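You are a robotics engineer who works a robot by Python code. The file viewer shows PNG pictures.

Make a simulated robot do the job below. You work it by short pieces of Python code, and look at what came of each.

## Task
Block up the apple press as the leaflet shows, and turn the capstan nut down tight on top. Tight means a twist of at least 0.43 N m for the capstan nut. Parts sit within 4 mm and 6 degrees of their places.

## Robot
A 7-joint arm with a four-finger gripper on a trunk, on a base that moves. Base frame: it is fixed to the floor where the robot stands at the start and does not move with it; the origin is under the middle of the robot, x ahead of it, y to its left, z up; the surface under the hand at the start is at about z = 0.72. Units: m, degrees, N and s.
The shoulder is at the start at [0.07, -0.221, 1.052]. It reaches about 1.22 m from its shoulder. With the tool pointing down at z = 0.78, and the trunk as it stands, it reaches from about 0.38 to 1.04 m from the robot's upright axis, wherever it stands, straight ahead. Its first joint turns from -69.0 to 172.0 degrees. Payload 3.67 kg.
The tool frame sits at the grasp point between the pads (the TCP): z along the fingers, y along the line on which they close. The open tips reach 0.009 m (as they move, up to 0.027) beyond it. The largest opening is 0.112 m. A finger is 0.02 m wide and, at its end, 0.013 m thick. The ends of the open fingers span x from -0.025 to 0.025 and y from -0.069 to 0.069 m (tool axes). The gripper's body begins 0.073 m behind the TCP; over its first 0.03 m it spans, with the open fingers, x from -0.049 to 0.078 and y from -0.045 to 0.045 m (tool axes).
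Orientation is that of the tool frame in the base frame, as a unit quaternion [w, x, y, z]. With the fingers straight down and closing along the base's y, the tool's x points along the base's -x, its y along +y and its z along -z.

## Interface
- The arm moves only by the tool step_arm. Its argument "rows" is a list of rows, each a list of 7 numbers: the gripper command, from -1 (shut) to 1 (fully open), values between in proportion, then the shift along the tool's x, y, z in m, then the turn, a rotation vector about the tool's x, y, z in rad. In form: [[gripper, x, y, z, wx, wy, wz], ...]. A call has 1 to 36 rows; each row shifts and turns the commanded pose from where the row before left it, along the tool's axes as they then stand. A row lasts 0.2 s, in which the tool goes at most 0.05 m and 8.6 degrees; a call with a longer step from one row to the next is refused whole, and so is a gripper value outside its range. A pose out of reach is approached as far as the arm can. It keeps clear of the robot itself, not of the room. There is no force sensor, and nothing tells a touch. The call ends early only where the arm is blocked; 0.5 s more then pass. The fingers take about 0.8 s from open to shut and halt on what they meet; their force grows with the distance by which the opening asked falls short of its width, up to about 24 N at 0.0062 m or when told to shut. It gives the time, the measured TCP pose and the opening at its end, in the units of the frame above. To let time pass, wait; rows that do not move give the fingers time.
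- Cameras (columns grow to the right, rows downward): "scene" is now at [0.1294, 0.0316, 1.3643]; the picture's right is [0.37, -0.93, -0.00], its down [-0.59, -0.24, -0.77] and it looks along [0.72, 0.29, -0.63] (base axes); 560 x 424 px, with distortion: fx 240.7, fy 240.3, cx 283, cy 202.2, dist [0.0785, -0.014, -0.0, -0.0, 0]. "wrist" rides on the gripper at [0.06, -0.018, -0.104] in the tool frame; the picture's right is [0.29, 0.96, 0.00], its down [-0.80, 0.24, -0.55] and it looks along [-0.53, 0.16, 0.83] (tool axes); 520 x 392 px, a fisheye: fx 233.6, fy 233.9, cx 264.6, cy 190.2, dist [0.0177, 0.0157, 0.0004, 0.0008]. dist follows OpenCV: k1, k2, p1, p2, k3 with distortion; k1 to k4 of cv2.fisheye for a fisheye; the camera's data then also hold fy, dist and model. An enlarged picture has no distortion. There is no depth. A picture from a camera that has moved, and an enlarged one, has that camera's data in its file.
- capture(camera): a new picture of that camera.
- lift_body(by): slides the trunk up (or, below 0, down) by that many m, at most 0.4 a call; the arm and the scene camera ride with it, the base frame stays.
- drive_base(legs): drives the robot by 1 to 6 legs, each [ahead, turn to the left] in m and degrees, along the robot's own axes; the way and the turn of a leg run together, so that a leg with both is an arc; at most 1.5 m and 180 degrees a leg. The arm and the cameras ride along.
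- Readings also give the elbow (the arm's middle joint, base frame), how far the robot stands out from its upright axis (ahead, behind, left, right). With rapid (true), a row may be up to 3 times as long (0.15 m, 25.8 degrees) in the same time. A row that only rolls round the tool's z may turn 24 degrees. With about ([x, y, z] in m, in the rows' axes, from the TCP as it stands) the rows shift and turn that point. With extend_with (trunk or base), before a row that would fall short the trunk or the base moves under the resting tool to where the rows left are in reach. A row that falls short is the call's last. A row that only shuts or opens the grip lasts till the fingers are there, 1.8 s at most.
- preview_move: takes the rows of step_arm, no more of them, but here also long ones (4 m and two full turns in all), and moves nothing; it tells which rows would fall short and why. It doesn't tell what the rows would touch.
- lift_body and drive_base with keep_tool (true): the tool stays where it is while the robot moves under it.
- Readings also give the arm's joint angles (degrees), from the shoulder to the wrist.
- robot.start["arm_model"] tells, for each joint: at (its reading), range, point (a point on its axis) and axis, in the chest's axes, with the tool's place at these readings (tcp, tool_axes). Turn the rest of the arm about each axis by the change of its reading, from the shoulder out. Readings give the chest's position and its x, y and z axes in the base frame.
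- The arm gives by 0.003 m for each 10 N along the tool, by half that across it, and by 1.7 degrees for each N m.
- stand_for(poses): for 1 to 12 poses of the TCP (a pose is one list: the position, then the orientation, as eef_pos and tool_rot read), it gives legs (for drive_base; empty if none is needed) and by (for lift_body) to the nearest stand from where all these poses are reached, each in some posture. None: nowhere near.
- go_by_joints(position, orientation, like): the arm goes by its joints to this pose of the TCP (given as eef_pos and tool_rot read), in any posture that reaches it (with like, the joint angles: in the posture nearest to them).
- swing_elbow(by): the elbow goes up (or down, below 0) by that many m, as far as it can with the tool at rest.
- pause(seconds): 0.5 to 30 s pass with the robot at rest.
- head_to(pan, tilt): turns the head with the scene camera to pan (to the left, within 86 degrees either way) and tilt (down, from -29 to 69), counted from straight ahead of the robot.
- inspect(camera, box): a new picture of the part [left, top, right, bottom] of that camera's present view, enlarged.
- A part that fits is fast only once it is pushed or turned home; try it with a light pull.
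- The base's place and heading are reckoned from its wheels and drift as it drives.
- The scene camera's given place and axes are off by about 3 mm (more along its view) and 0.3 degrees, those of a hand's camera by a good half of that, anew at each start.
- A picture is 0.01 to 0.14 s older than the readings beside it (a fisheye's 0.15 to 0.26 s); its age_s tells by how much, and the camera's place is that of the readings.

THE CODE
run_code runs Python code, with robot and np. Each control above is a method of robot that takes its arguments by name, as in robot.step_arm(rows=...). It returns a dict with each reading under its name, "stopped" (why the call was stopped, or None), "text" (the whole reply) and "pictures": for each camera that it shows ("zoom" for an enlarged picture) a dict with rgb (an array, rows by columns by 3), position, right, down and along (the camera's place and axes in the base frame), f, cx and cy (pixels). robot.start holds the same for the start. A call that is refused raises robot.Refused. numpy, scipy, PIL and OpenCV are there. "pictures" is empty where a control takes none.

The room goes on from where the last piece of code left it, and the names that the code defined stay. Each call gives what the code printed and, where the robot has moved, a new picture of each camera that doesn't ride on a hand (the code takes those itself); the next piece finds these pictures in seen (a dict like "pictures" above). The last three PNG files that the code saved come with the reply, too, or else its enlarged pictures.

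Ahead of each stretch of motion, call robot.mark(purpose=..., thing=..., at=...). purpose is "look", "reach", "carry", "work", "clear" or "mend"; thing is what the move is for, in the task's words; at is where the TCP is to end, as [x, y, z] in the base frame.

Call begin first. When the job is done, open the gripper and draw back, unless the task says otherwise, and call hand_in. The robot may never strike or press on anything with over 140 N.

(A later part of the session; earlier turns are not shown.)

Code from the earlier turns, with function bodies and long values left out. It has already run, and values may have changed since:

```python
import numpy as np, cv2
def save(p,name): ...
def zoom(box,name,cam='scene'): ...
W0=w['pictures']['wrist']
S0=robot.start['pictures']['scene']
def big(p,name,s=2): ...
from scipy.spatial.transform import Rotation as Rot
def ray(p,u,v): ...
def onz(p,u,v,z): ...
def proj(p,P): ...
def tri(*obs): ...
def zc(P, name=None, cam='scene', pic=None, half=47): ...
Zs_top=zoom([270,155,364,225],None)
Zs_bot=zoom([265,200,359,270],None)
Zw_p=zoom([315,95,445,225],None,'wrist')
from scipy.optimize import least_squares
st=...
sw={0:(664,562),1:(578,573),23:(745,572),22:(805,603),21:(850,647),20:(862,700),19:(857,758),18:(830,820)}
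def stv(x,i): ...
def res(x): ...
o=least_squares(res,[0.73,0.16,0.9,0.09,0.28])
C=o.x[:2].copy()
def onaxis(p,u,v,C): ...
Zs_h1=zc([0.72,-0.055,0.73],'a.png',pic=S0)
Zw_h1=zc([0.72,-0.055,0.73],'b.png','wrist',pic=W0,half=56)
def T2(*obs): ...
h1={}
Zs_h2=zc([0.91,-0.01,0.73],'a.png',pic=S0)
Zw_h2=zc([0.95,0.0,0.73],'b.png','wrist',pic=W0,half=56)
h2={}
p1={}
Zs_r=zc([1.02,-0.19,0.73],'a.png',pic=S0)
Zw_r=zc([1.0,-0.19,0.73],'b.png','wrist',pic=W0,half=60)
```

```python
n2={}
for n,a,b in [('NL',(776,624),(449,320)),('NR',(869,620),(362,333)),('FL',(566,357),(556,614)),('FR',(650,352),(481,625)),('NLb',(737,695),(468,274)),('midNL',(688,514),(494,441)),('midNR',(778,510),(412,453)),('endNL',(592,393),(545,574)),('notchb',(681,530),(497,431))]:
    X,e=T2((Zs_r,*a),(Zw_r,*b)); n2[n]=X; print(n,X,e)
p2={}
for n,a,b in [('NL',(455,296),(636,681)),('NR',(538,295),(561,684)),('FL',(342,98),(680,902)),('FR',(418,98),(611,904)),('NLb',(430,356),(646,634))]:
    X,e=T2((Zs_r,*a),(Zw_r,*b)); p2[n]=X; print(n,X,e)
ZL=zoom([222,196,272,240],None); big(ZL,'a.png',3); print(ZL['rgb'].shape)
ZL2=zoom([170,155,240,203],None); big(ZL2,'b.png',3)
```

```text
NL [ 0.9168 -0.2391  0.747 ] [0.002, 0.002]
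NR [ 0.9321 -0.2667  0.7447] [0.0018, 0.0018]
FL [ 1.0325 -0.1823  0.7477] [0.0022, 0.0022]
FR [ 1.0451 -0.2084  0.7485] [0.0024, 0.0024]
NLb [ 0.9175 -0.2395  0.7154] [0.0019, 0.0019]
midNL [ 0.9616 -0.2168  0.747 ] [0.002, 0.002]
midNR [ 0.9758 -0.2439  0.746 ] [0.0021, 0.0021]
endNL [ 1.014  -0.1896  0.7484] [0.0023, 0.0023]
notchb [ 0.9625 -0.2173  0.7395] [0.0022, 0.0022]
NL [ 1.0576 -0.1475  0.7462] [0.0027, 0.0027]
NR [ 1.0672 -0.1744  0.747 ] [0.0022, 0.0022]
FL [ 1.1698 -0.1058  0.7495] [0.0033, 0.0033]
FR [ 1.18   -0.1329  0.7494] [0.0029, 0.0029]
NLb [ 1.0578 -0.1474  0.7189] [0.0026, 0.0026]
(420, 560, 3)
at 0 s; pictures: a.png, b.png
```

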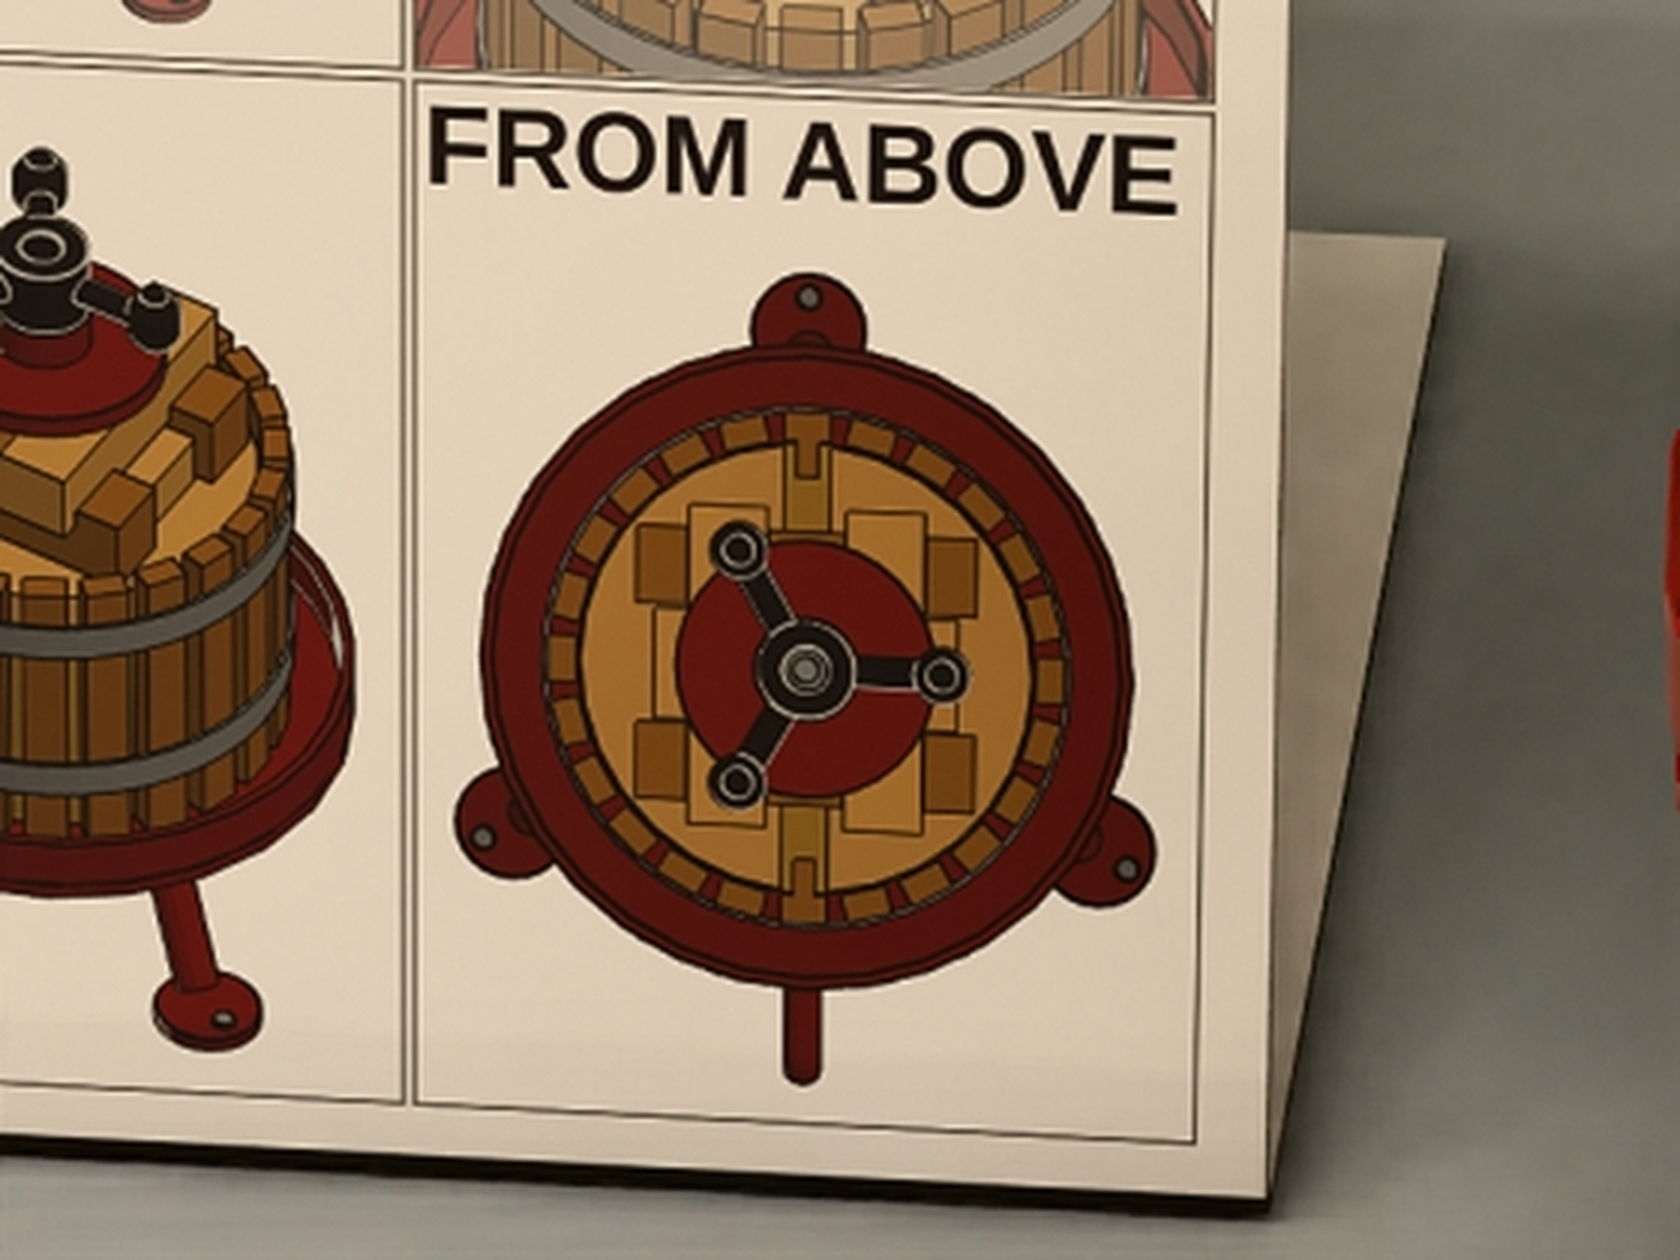

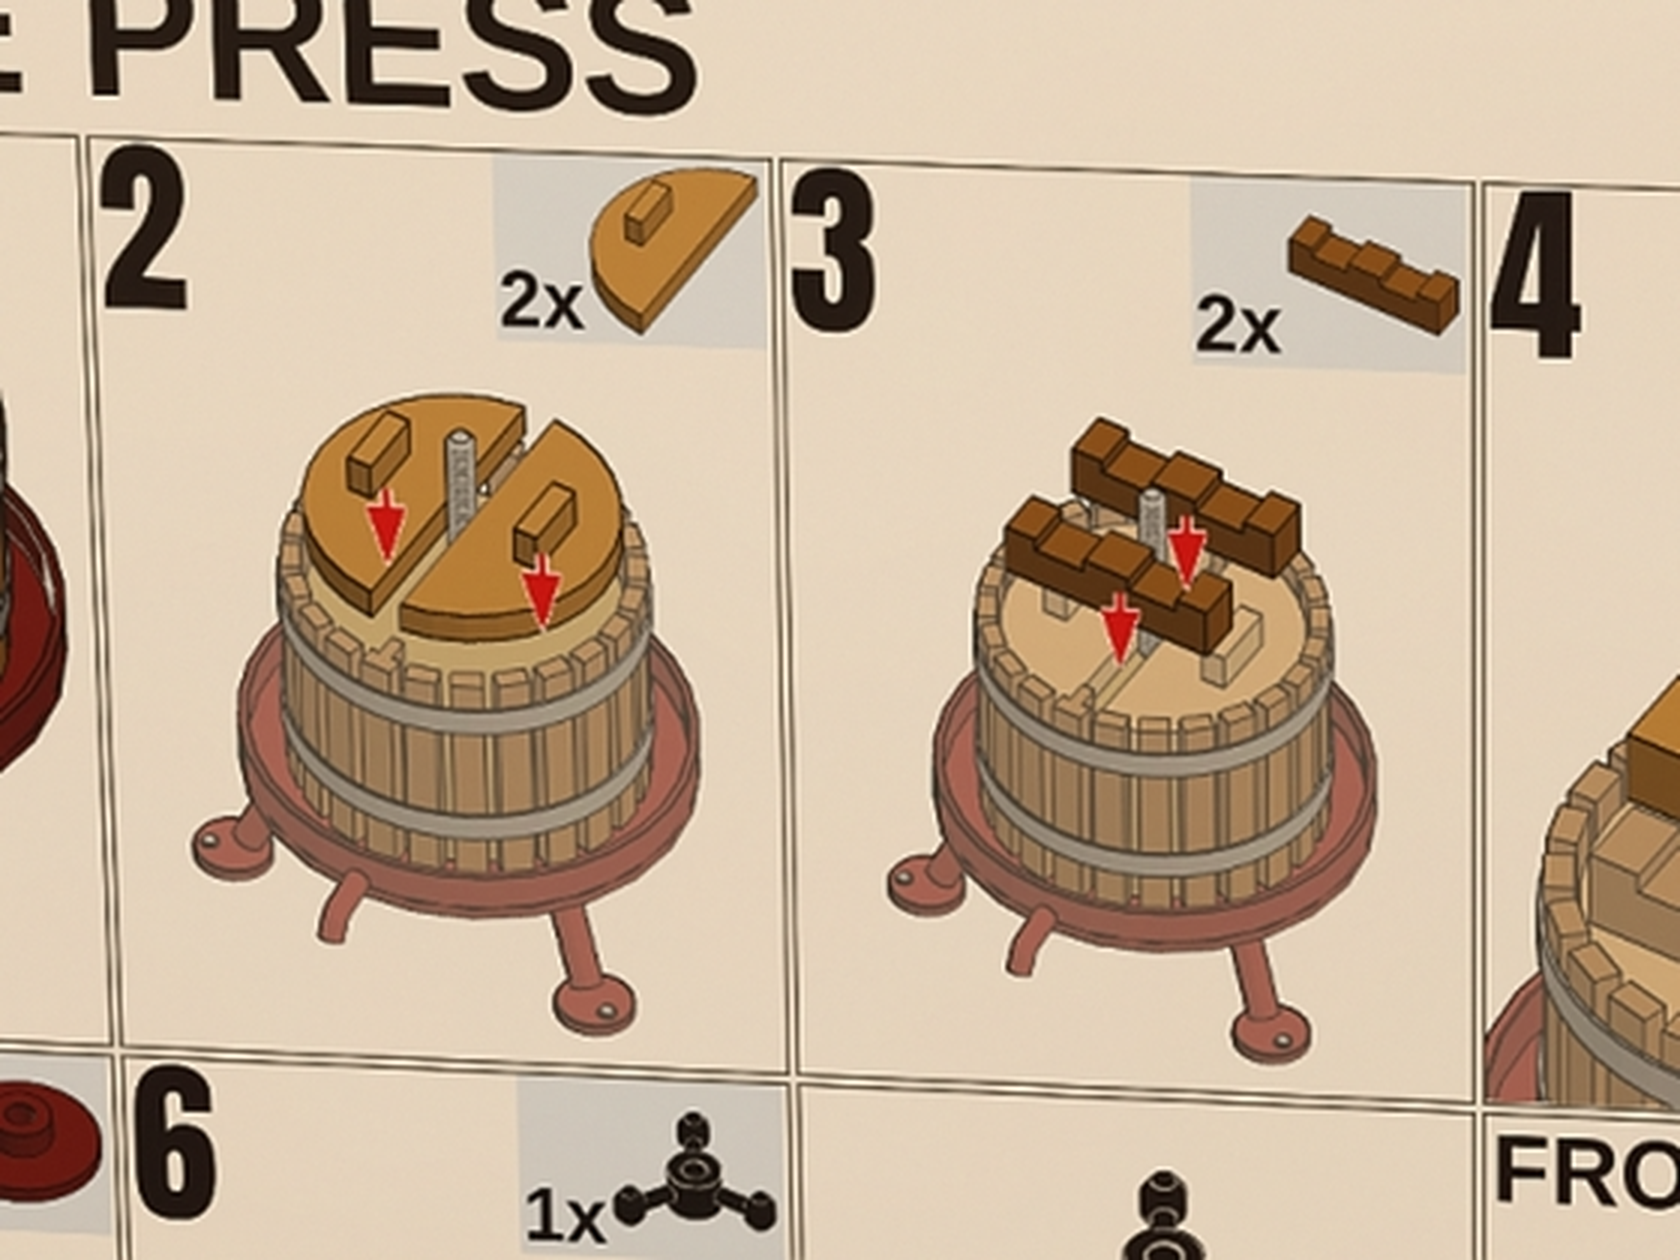

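```python
def Rd(psi,tilt=0.):
    return Rot.from_euler('z',psi,degrees=True).as_matrix()@np.diag([-1.,1,-1])@Rot.from_euler('y',tilt,degrees=True).as_matrix()
def q2R(q): return Rot.from_quat([q[1],q[2],q[3],q[0]]).as_matrix()
def R2q(R): q=Rot.from_matrix(R).as_quat(); return [float(q[3]),float(q[0]),float(q[1]),float(q[2])]
def mkrows(p0,R0,seq):
    rows=[]
    for p,R,g in seq:
        p=np.array(p,float)
        rows.append([float(g)]+[float(x) for x in R0.T@(p-p0)]+[float(x) for x in Rot.from_matrix(R0.T@R).as_rotvec()])
        p0,R0=p,R
    return rows
last=robot.start
print('leaf top',tri((S0,528/2,305/2),(W0,897/2,498/2)))
Zs_n1=zc([0.472,0.50,0.73],None,pic=S0); big(Zs_n1,'a.png')
def virt(p,psi,base,lift):
    bx,by,h=base
    Rb=Rot.from_euler('z',h,degrees=True).as_matrix()
    return Rb.T@(np.array(p)-[bx,by,lift]),Rd(psi-h)
tests=dict(hb1=([0.726,-0.064,0.77],21.7),pr=([0.737,0.116,0.96],16),hb2=([0.937,-0.015,0.77],34.5),pl=([0.709,0.214,0.96],196),n2=([0.98,-0.224,0.77],116.7),n1=([0.472,0.5,0.77],22),p2=([1.085,-0.153,0.76],20),p1=([1.05,0.09,0.76],102),behind=([0.85,0.6,0.76],30),nutA=([0.723,0.165,1.04],190),nutB=([0.723,0.165,1.04],-80))
p0=np.array(last['eef_pos']); R0=q2R(last['tool_rot'])
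for lift in (0.25,):
  for n,(p,psi) in tests.items():
    P,R=virt(p,psi,(0.188,0.026,16),lift)
    _,Rm=virt(p,(psi+16)/2,(0.188,0.026,16),lift)
    r=robot.preview_move(rows=mkrows(p0,R0,[(P+[0,0,0.1],Rm,1),(P,R,1)]))
    print(n,lift,r['text'][:400].replace('\n',' | '))
print(r.keys())
```

```text
leaf top (array([0.7786, 0.3619, 0.986 ]), [0.0009, 0.0009])
hb1 0.25 every row is in reach
pr 0.25 every row is in reach
hb2 0.25 every row is in reach
pl 0.25 every row is in reach
n2 0.25 every row is in reach
n1 0.25 every row is in reach
p2 0.25 every row is in reach
p1 0.25 every row is in reach
behind 0.25 every row is in reach
nutA 0.25 every row is in reach
nutB 0.25 every row is in reach
dict_keys(['stopped', 'text', 'every row is in reach', 'pictures'])
at 0 s; pictures: scene, a.png
```

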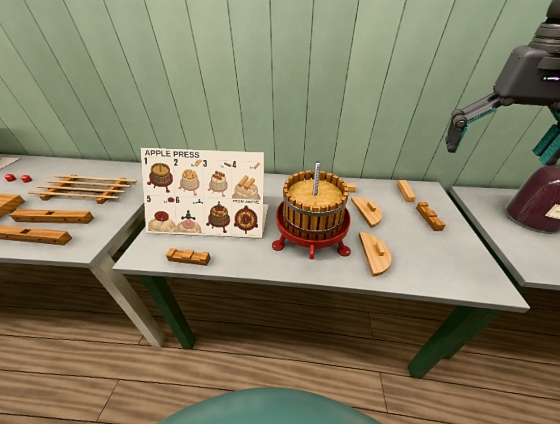

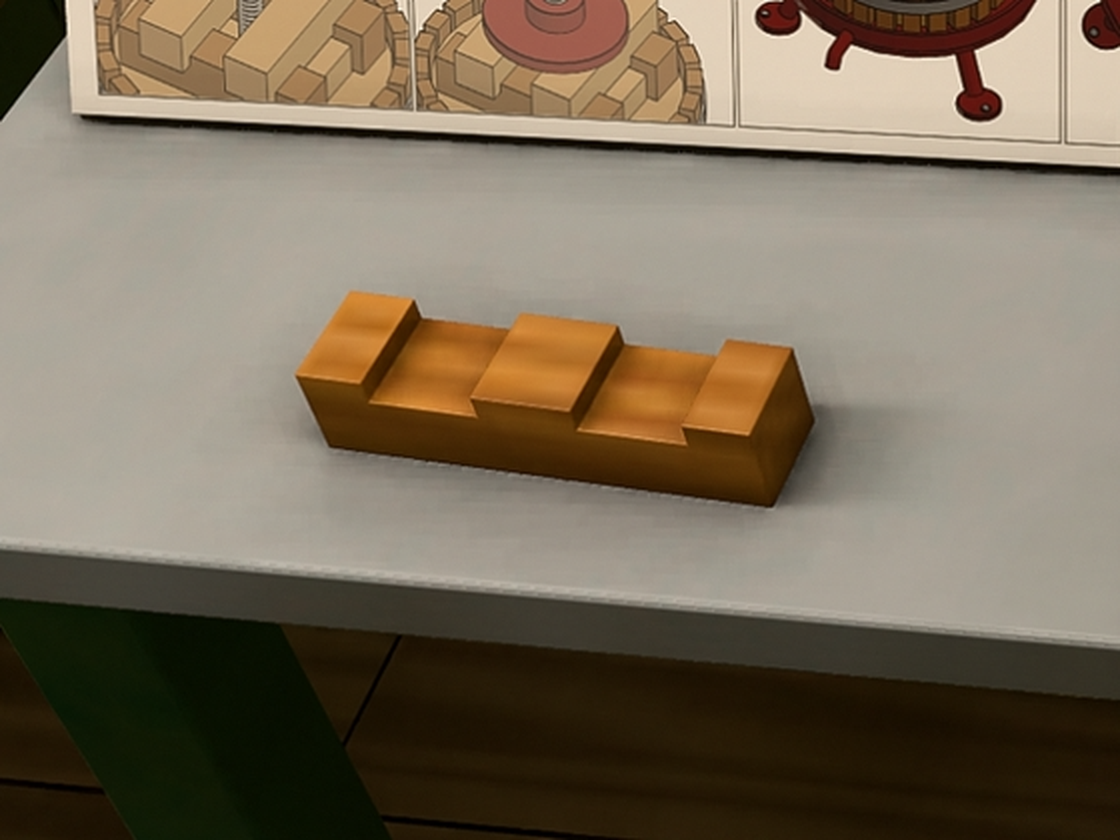

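```python
robot.mark(purpose='reach',thing='apple press and its parts',at=[0.824,0.053,1.175])
r=robot.lift_body(by=0.25,keep_tool=True); print(r['text'])
r=robot.drive_base(legs=[[0.19,16]]); print(r['text'])
r=robot.head_to(pan=0,tilt=52); print(r['text'])
last=r
S1=robot.capture(camera='scene')['pictures']['scene']; W1=robot.capture(camera='wrist')['pictures']['wrist']
big(S1,'s.png'); big(W1,'w.png')
```

```text
time_s: 4.2
eef_pos: [0.6173, -0.1497, 1.1715]
tool_rot: [0.0, -0.001, 1.0, 0.001]
finger_gap: 0.1122
joint angles: [154.3, 8.5, 14.7, 120.6, -22.6, -38.3, 28.0]
elbow: [0.3252, -0.2891, 1.7512]
trunk travel left (down, up): [-0.75, 0.09]
robot x, y, heading: [-0.0006, -0.0017, 0.1]
stands out: [0.688, 0.28, 0.3, 0.363]
chest position: [-0.0003, -0.0002, 1.3002]
chest axes: [[1.0, 0.0, -0.0002], [0.0, 1.0, 0.0002], [0.0002, -0.0002, 1.0]]
head pan, tilt: [22.0, 39.2]
time_s: 6.4
eef_pos: [0.8246, 0.0496, 1.1749]
tool_rot: [0.0, -0.137, 0.991, 0.0]
finger_gap: 0.1122
joint angles: [154.3, 8.5, 14.6, 120.5, -22.6, -38.3, 27.9]
elbow: [0.5817, -0.1636, 1.7519]
trunk travel left (down, up): [-0.749, 0.091]
robot x, y, heading: [0.1877, 0.0257, 15.7]
stands out: [0.687, 0.28, 0.3, 0.364]
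chest position: [0.1884, 0.0249, 1.3019]
chest axes: [[0.962, 0.273, 0.0004], [-0.273, 0.962, 0.0005], [-0.0002, -0.0006, 1.0]]
head pan, tilt: [22.0, 39.2]
time_s: 7.7
eef_pos: [0.8249, 0.0501, 1.1745]
tool_rot: [0.0, -0.138, 0.99, 0.0]
finger_gap: 0.1122
joint angles: [154.3, 8.5, 14.6, 120.5, -22.6, -38.3, 27.9]
elbow: [0.5817, -0.1636, 1.7519]
trunk travel left (down, up): [-0.749, 0.091]
robot x, y, heading: [0.1876, 0.0257, 15.8]
stands out: [0.688, 0.28, 0.3, 0.364]
chest position: [0.1888, 0.0253, 1.3019]
chest axes: [[0.962, 0.2732, -0.0001], [-0.2732, 0.962, 0.0003], [0.0002, -0.0003, 1.0]]
head pan, tilt: [0.0, 52.0]
at 8 s; pictures: scene, s.png, w.png
```

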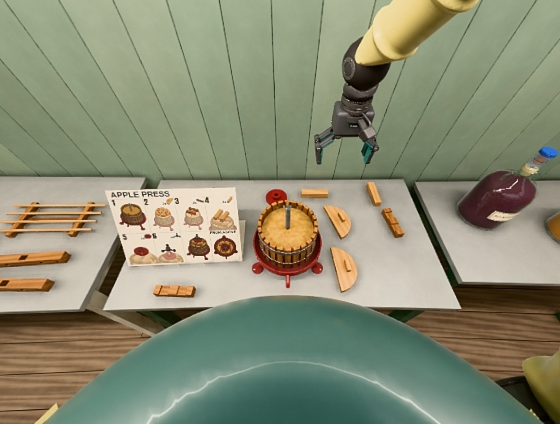

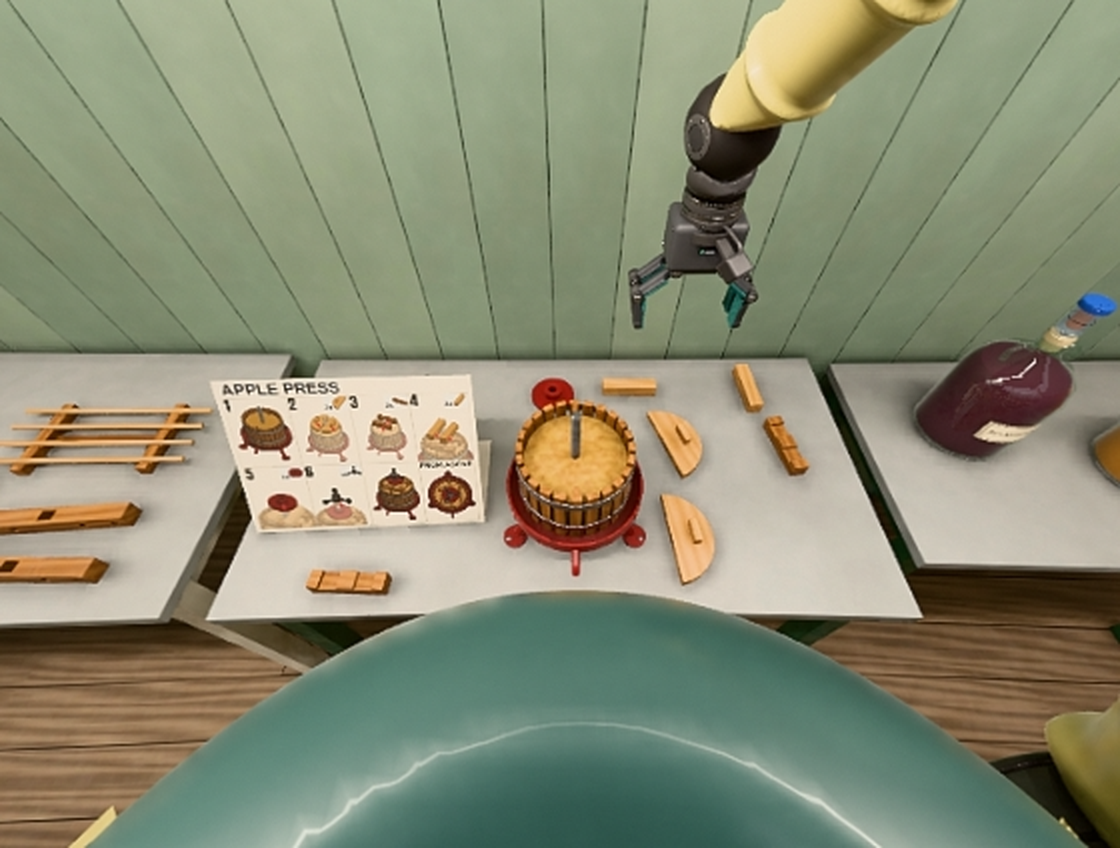

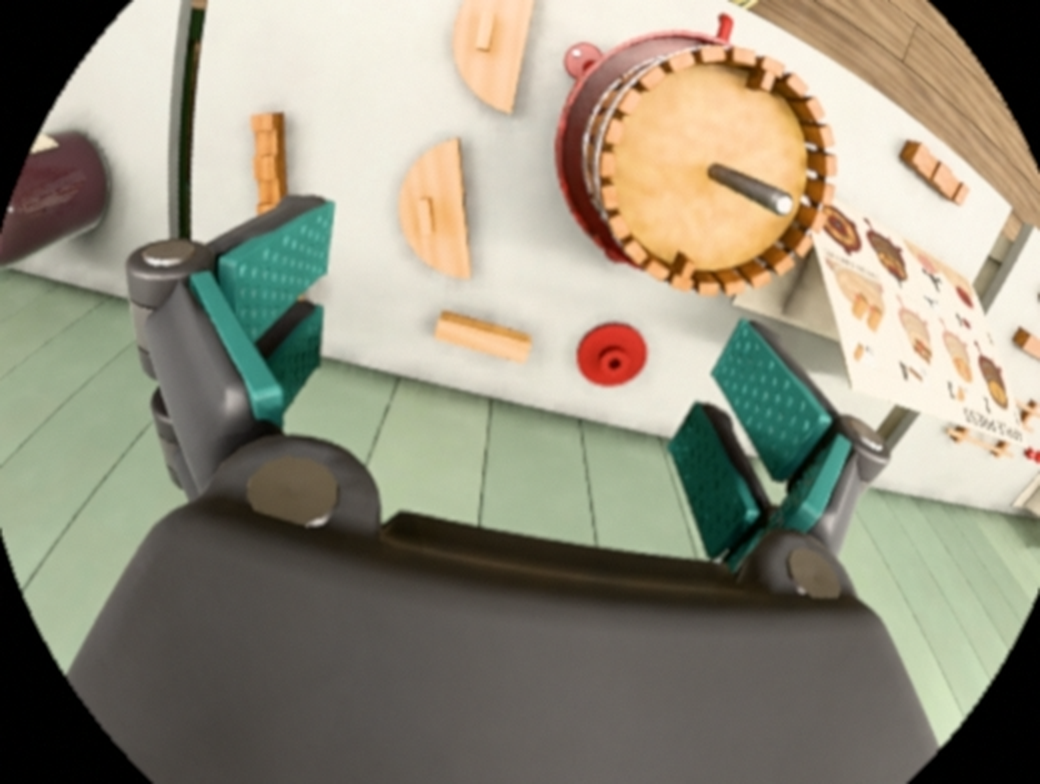

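```python
a=zoom([340,130,480,270],None,'wrist'); big(a,'a.png')
G1=zoom([300,95,394,165],None); big(G1,'b.png')
Zs1_p=zoom([241,185,335,255],None); big(Zs1_p,'c.png')
```

```text
at 8 s; pictures: a.png, b.png, c.png
```

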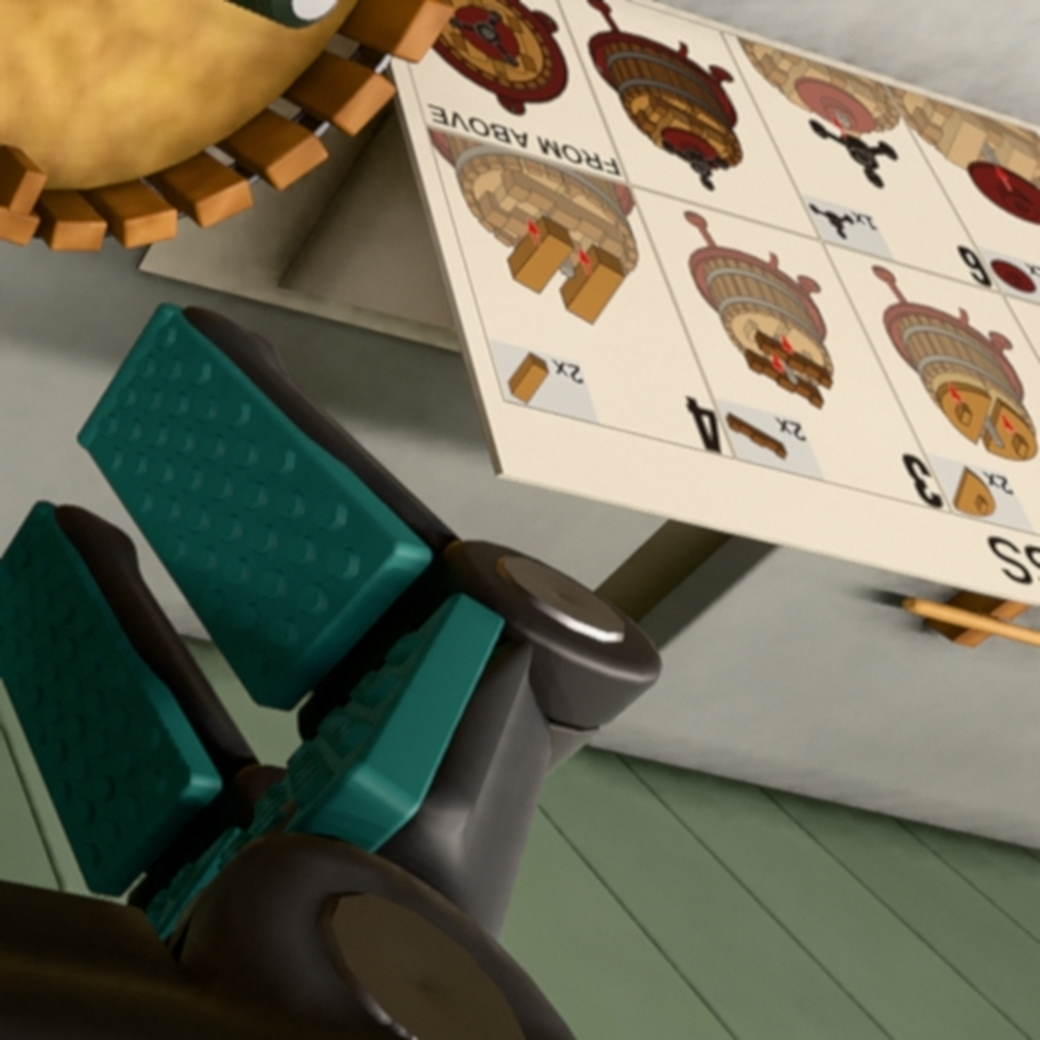

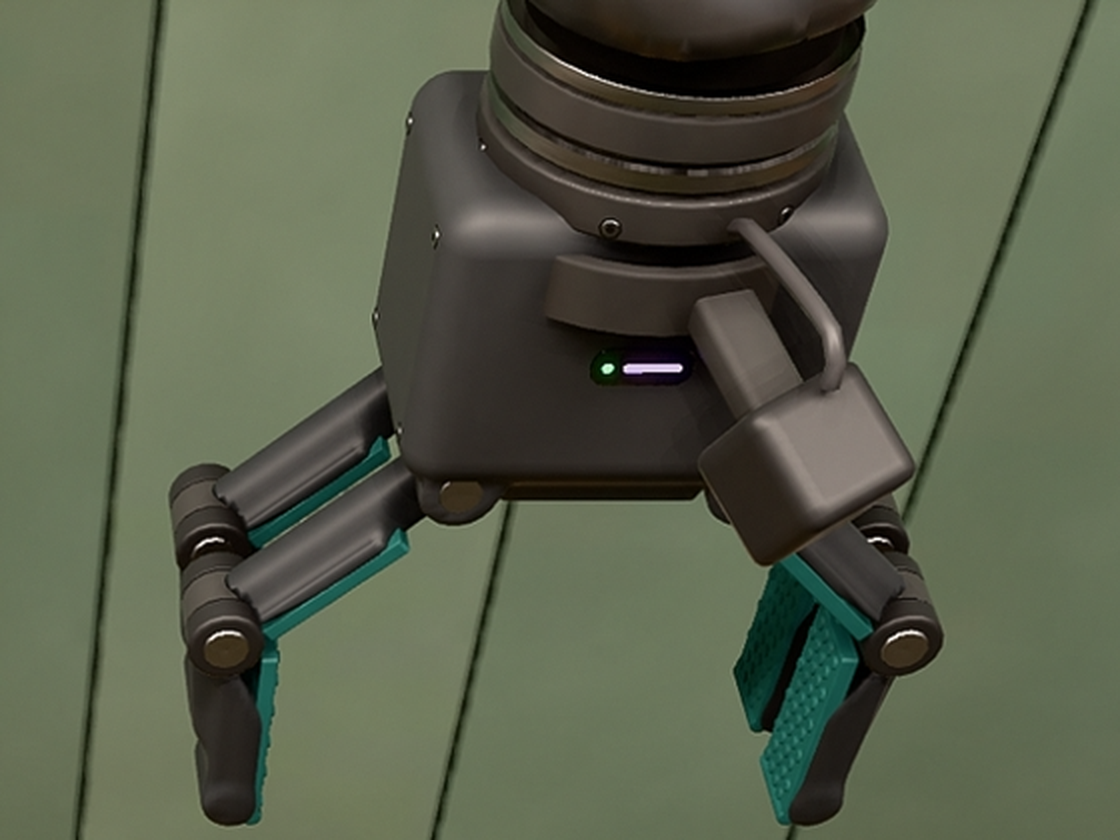

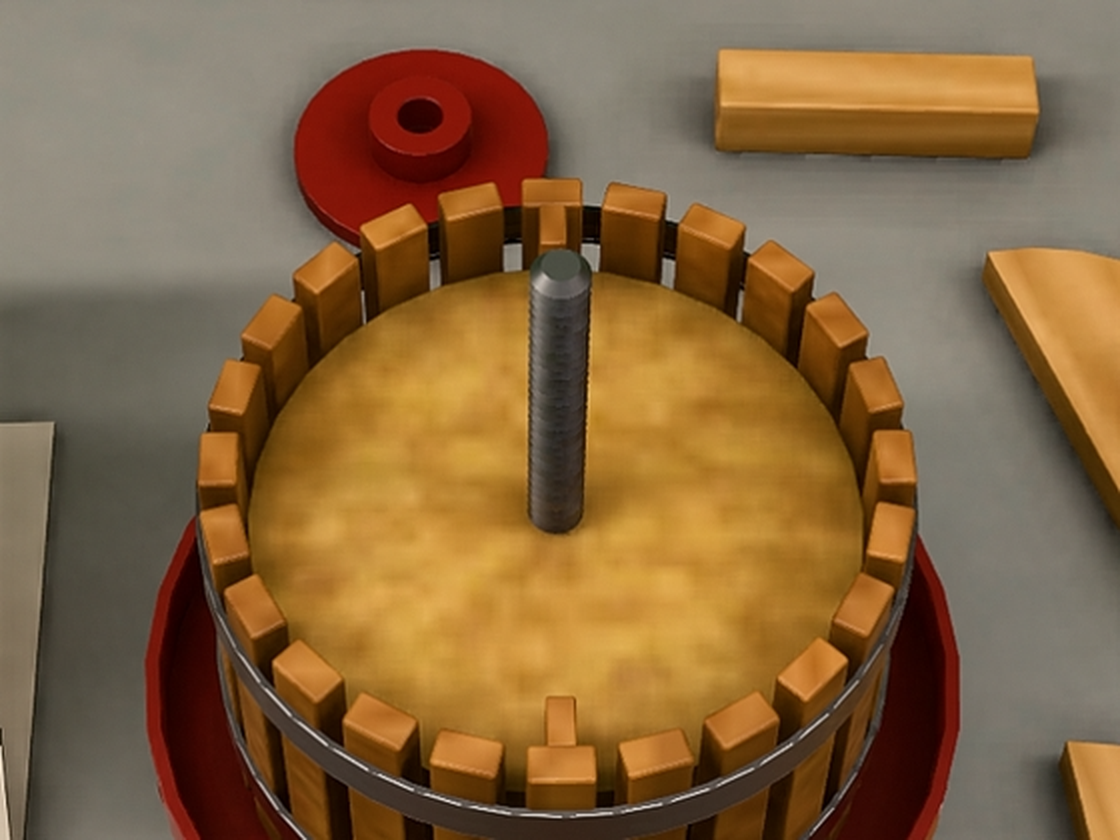

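```python
def pose(r): return np.array(r['eef_pos']),q2R(r['tool_rot'])
def onplane(p,u,v,P0,n):
    o,d=ray(p,u,v); return o+d*((P0-o)@n)/(d@n)
pt,Rt=pose(last)
for n,(u,v) in dict(base=(462,495),kL=(225,648),kR=(905,648),padtopL=(277,658),padtipL=(260,820),tipL=(228,815),padtopR=(841,660),padtipR=(783,822),bodyL=(410,475)).items():
    X=onplane(G1,u/2,v/2,pt+Rt[:,0]*0.025,Rt[:,0]); print(n,Rt.T@(X-pt))
print({k:v for k,v in S1.items() if k!='rgb'})
print({k:v for k,v in W1.items() if k!='rgb'})
Zw1_p=zoom([290,15,425,155],None,'wrist'); big(Zw1_p,'a.png')
Zw1_h=zoom([190,0,300,150],None,'wrist'); big(Zw1_h,'b.png')
Zs1_h=zoom([295,200,400,296],None); big(Zs1_h,'c.png')
```

```text
base [ 0.025   0.0214 -0.0694]
kL [ 0.025   0.063  -0.0317]
kR [ 0.025  -0.0757 -0.0317]
padtopL [ 0.025   0.0521 -0.0291]
padtipL [0.025  0.05   0.0157]
tipL [0.025  0.0571 0.0142]
padtopR [ 0.025  -0.0635 -0.0286]
padtipR [ 0.025  -0.0636  0.0163]
bodyL [ 0.025   0.0323 -0.0741]
{'position': array([0.3091, 0.0596, 1.5958]), 'right': array([ 0.2737, -0.9618, -0.0003]), 'down': array([-0.7582, -0.2155, -0.6154]), 'along': array([ 0.5918,  0.1686, -0.7883]), 'f': 240.7, 'cx': 283.0, 'cy': 202.2, 'fy': 240.3, 'dist': array([ 0.0785, -0.014 , -0.    , -0.    ,  0.    ]), 'model': 'radial', 'age_s': 0.049}
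{'position': array([0.7729, 0.0163, 1.2773]), 'right': array([-0.5394,  0.8421,  0.0019]), 'down': array([0.7017, 0.4483, 0.5538]), 'along': array([ 0.4654,  0.3   , -0.8327]), 'f': 233.6, 'cx': 264.6, 'cy': 190.2, 'fy': 233.9, 'dist': array([0.0177, 0.0157, 0.0004, 0.0008]), 'model': 'fisheye', 'age_s': 0.206}
at 8 s; pictures: a.png, b.png, c.png
```

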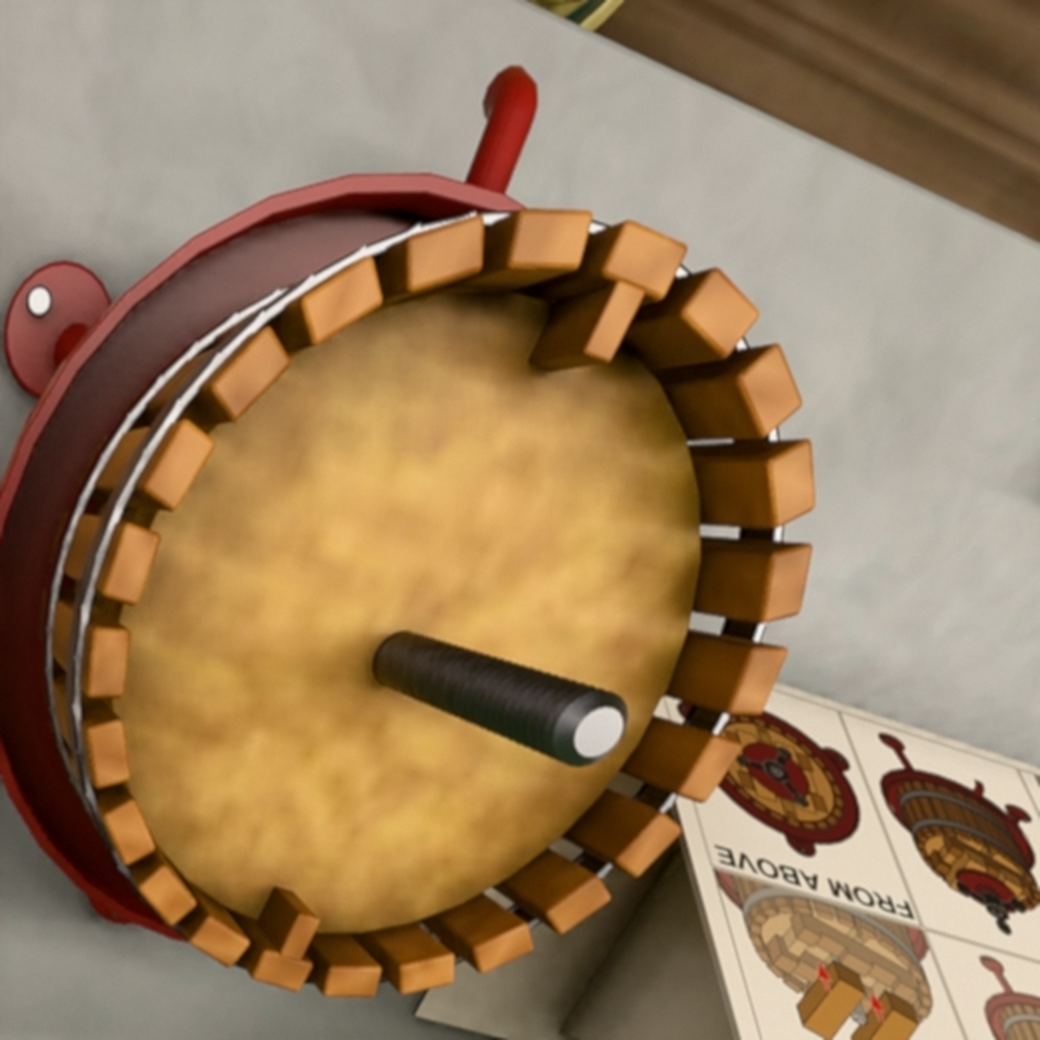

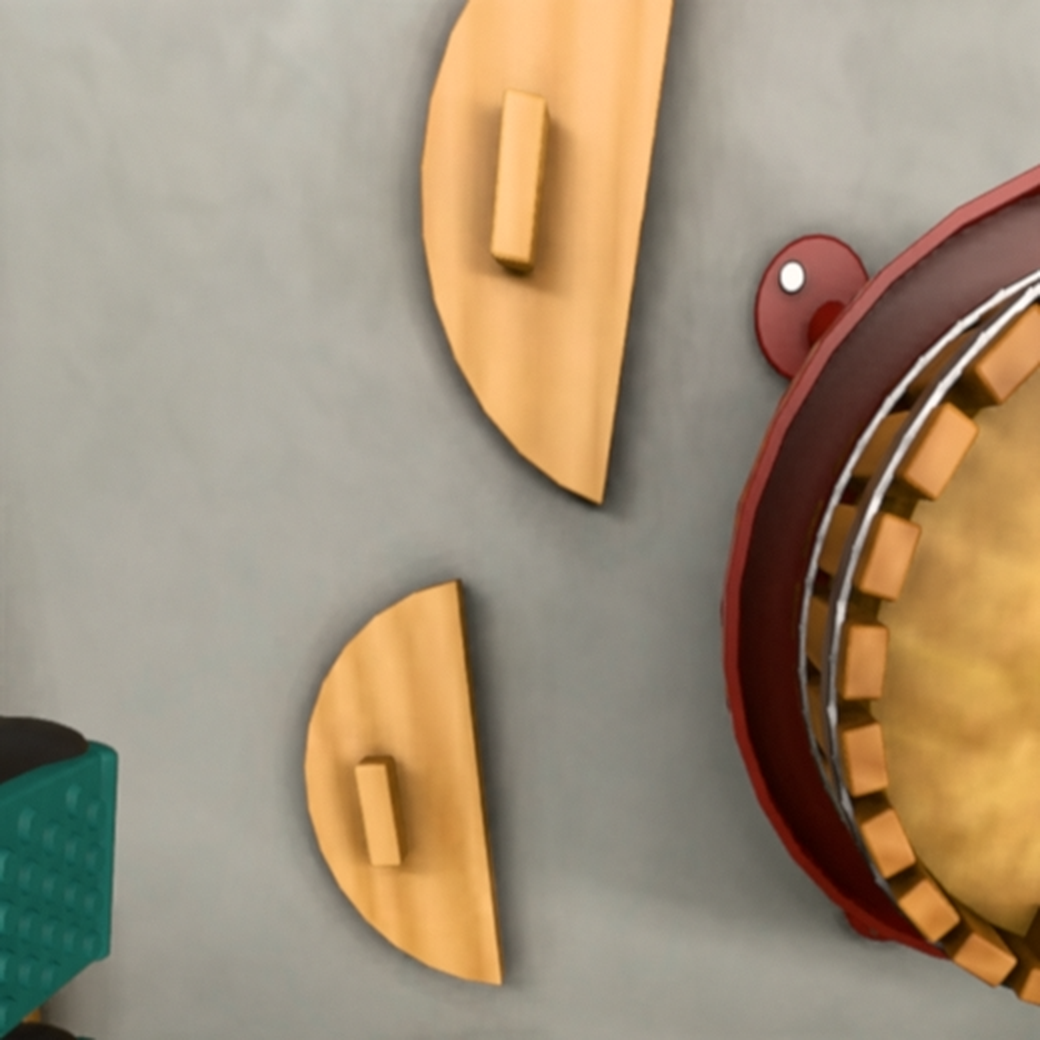

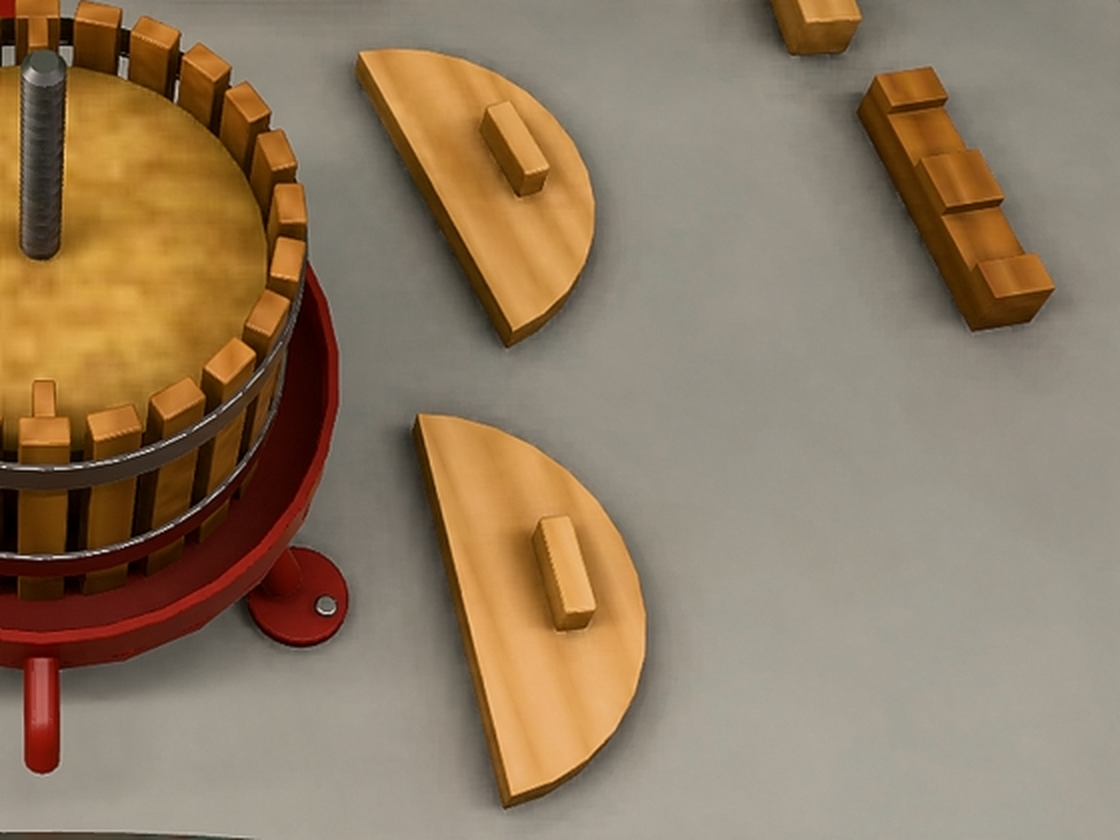

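```python
FL=zoom([110,85,200,205],None,'wrist'); big(FL,'a.png')
FR=zoom([315,150,435,290],None,'wrist'); big(FR,'b.png')
Zw1_b=zoom([210,125,330,215],None,'wrist'); big(Zw1_b,'c.png')
print(FL['rgb'].shape,FR['rgb'].shape)
```

```text
(520, 520, 3) (520, 520, 3)
at 8 s; pictures: a.png, b.png, c.png
```

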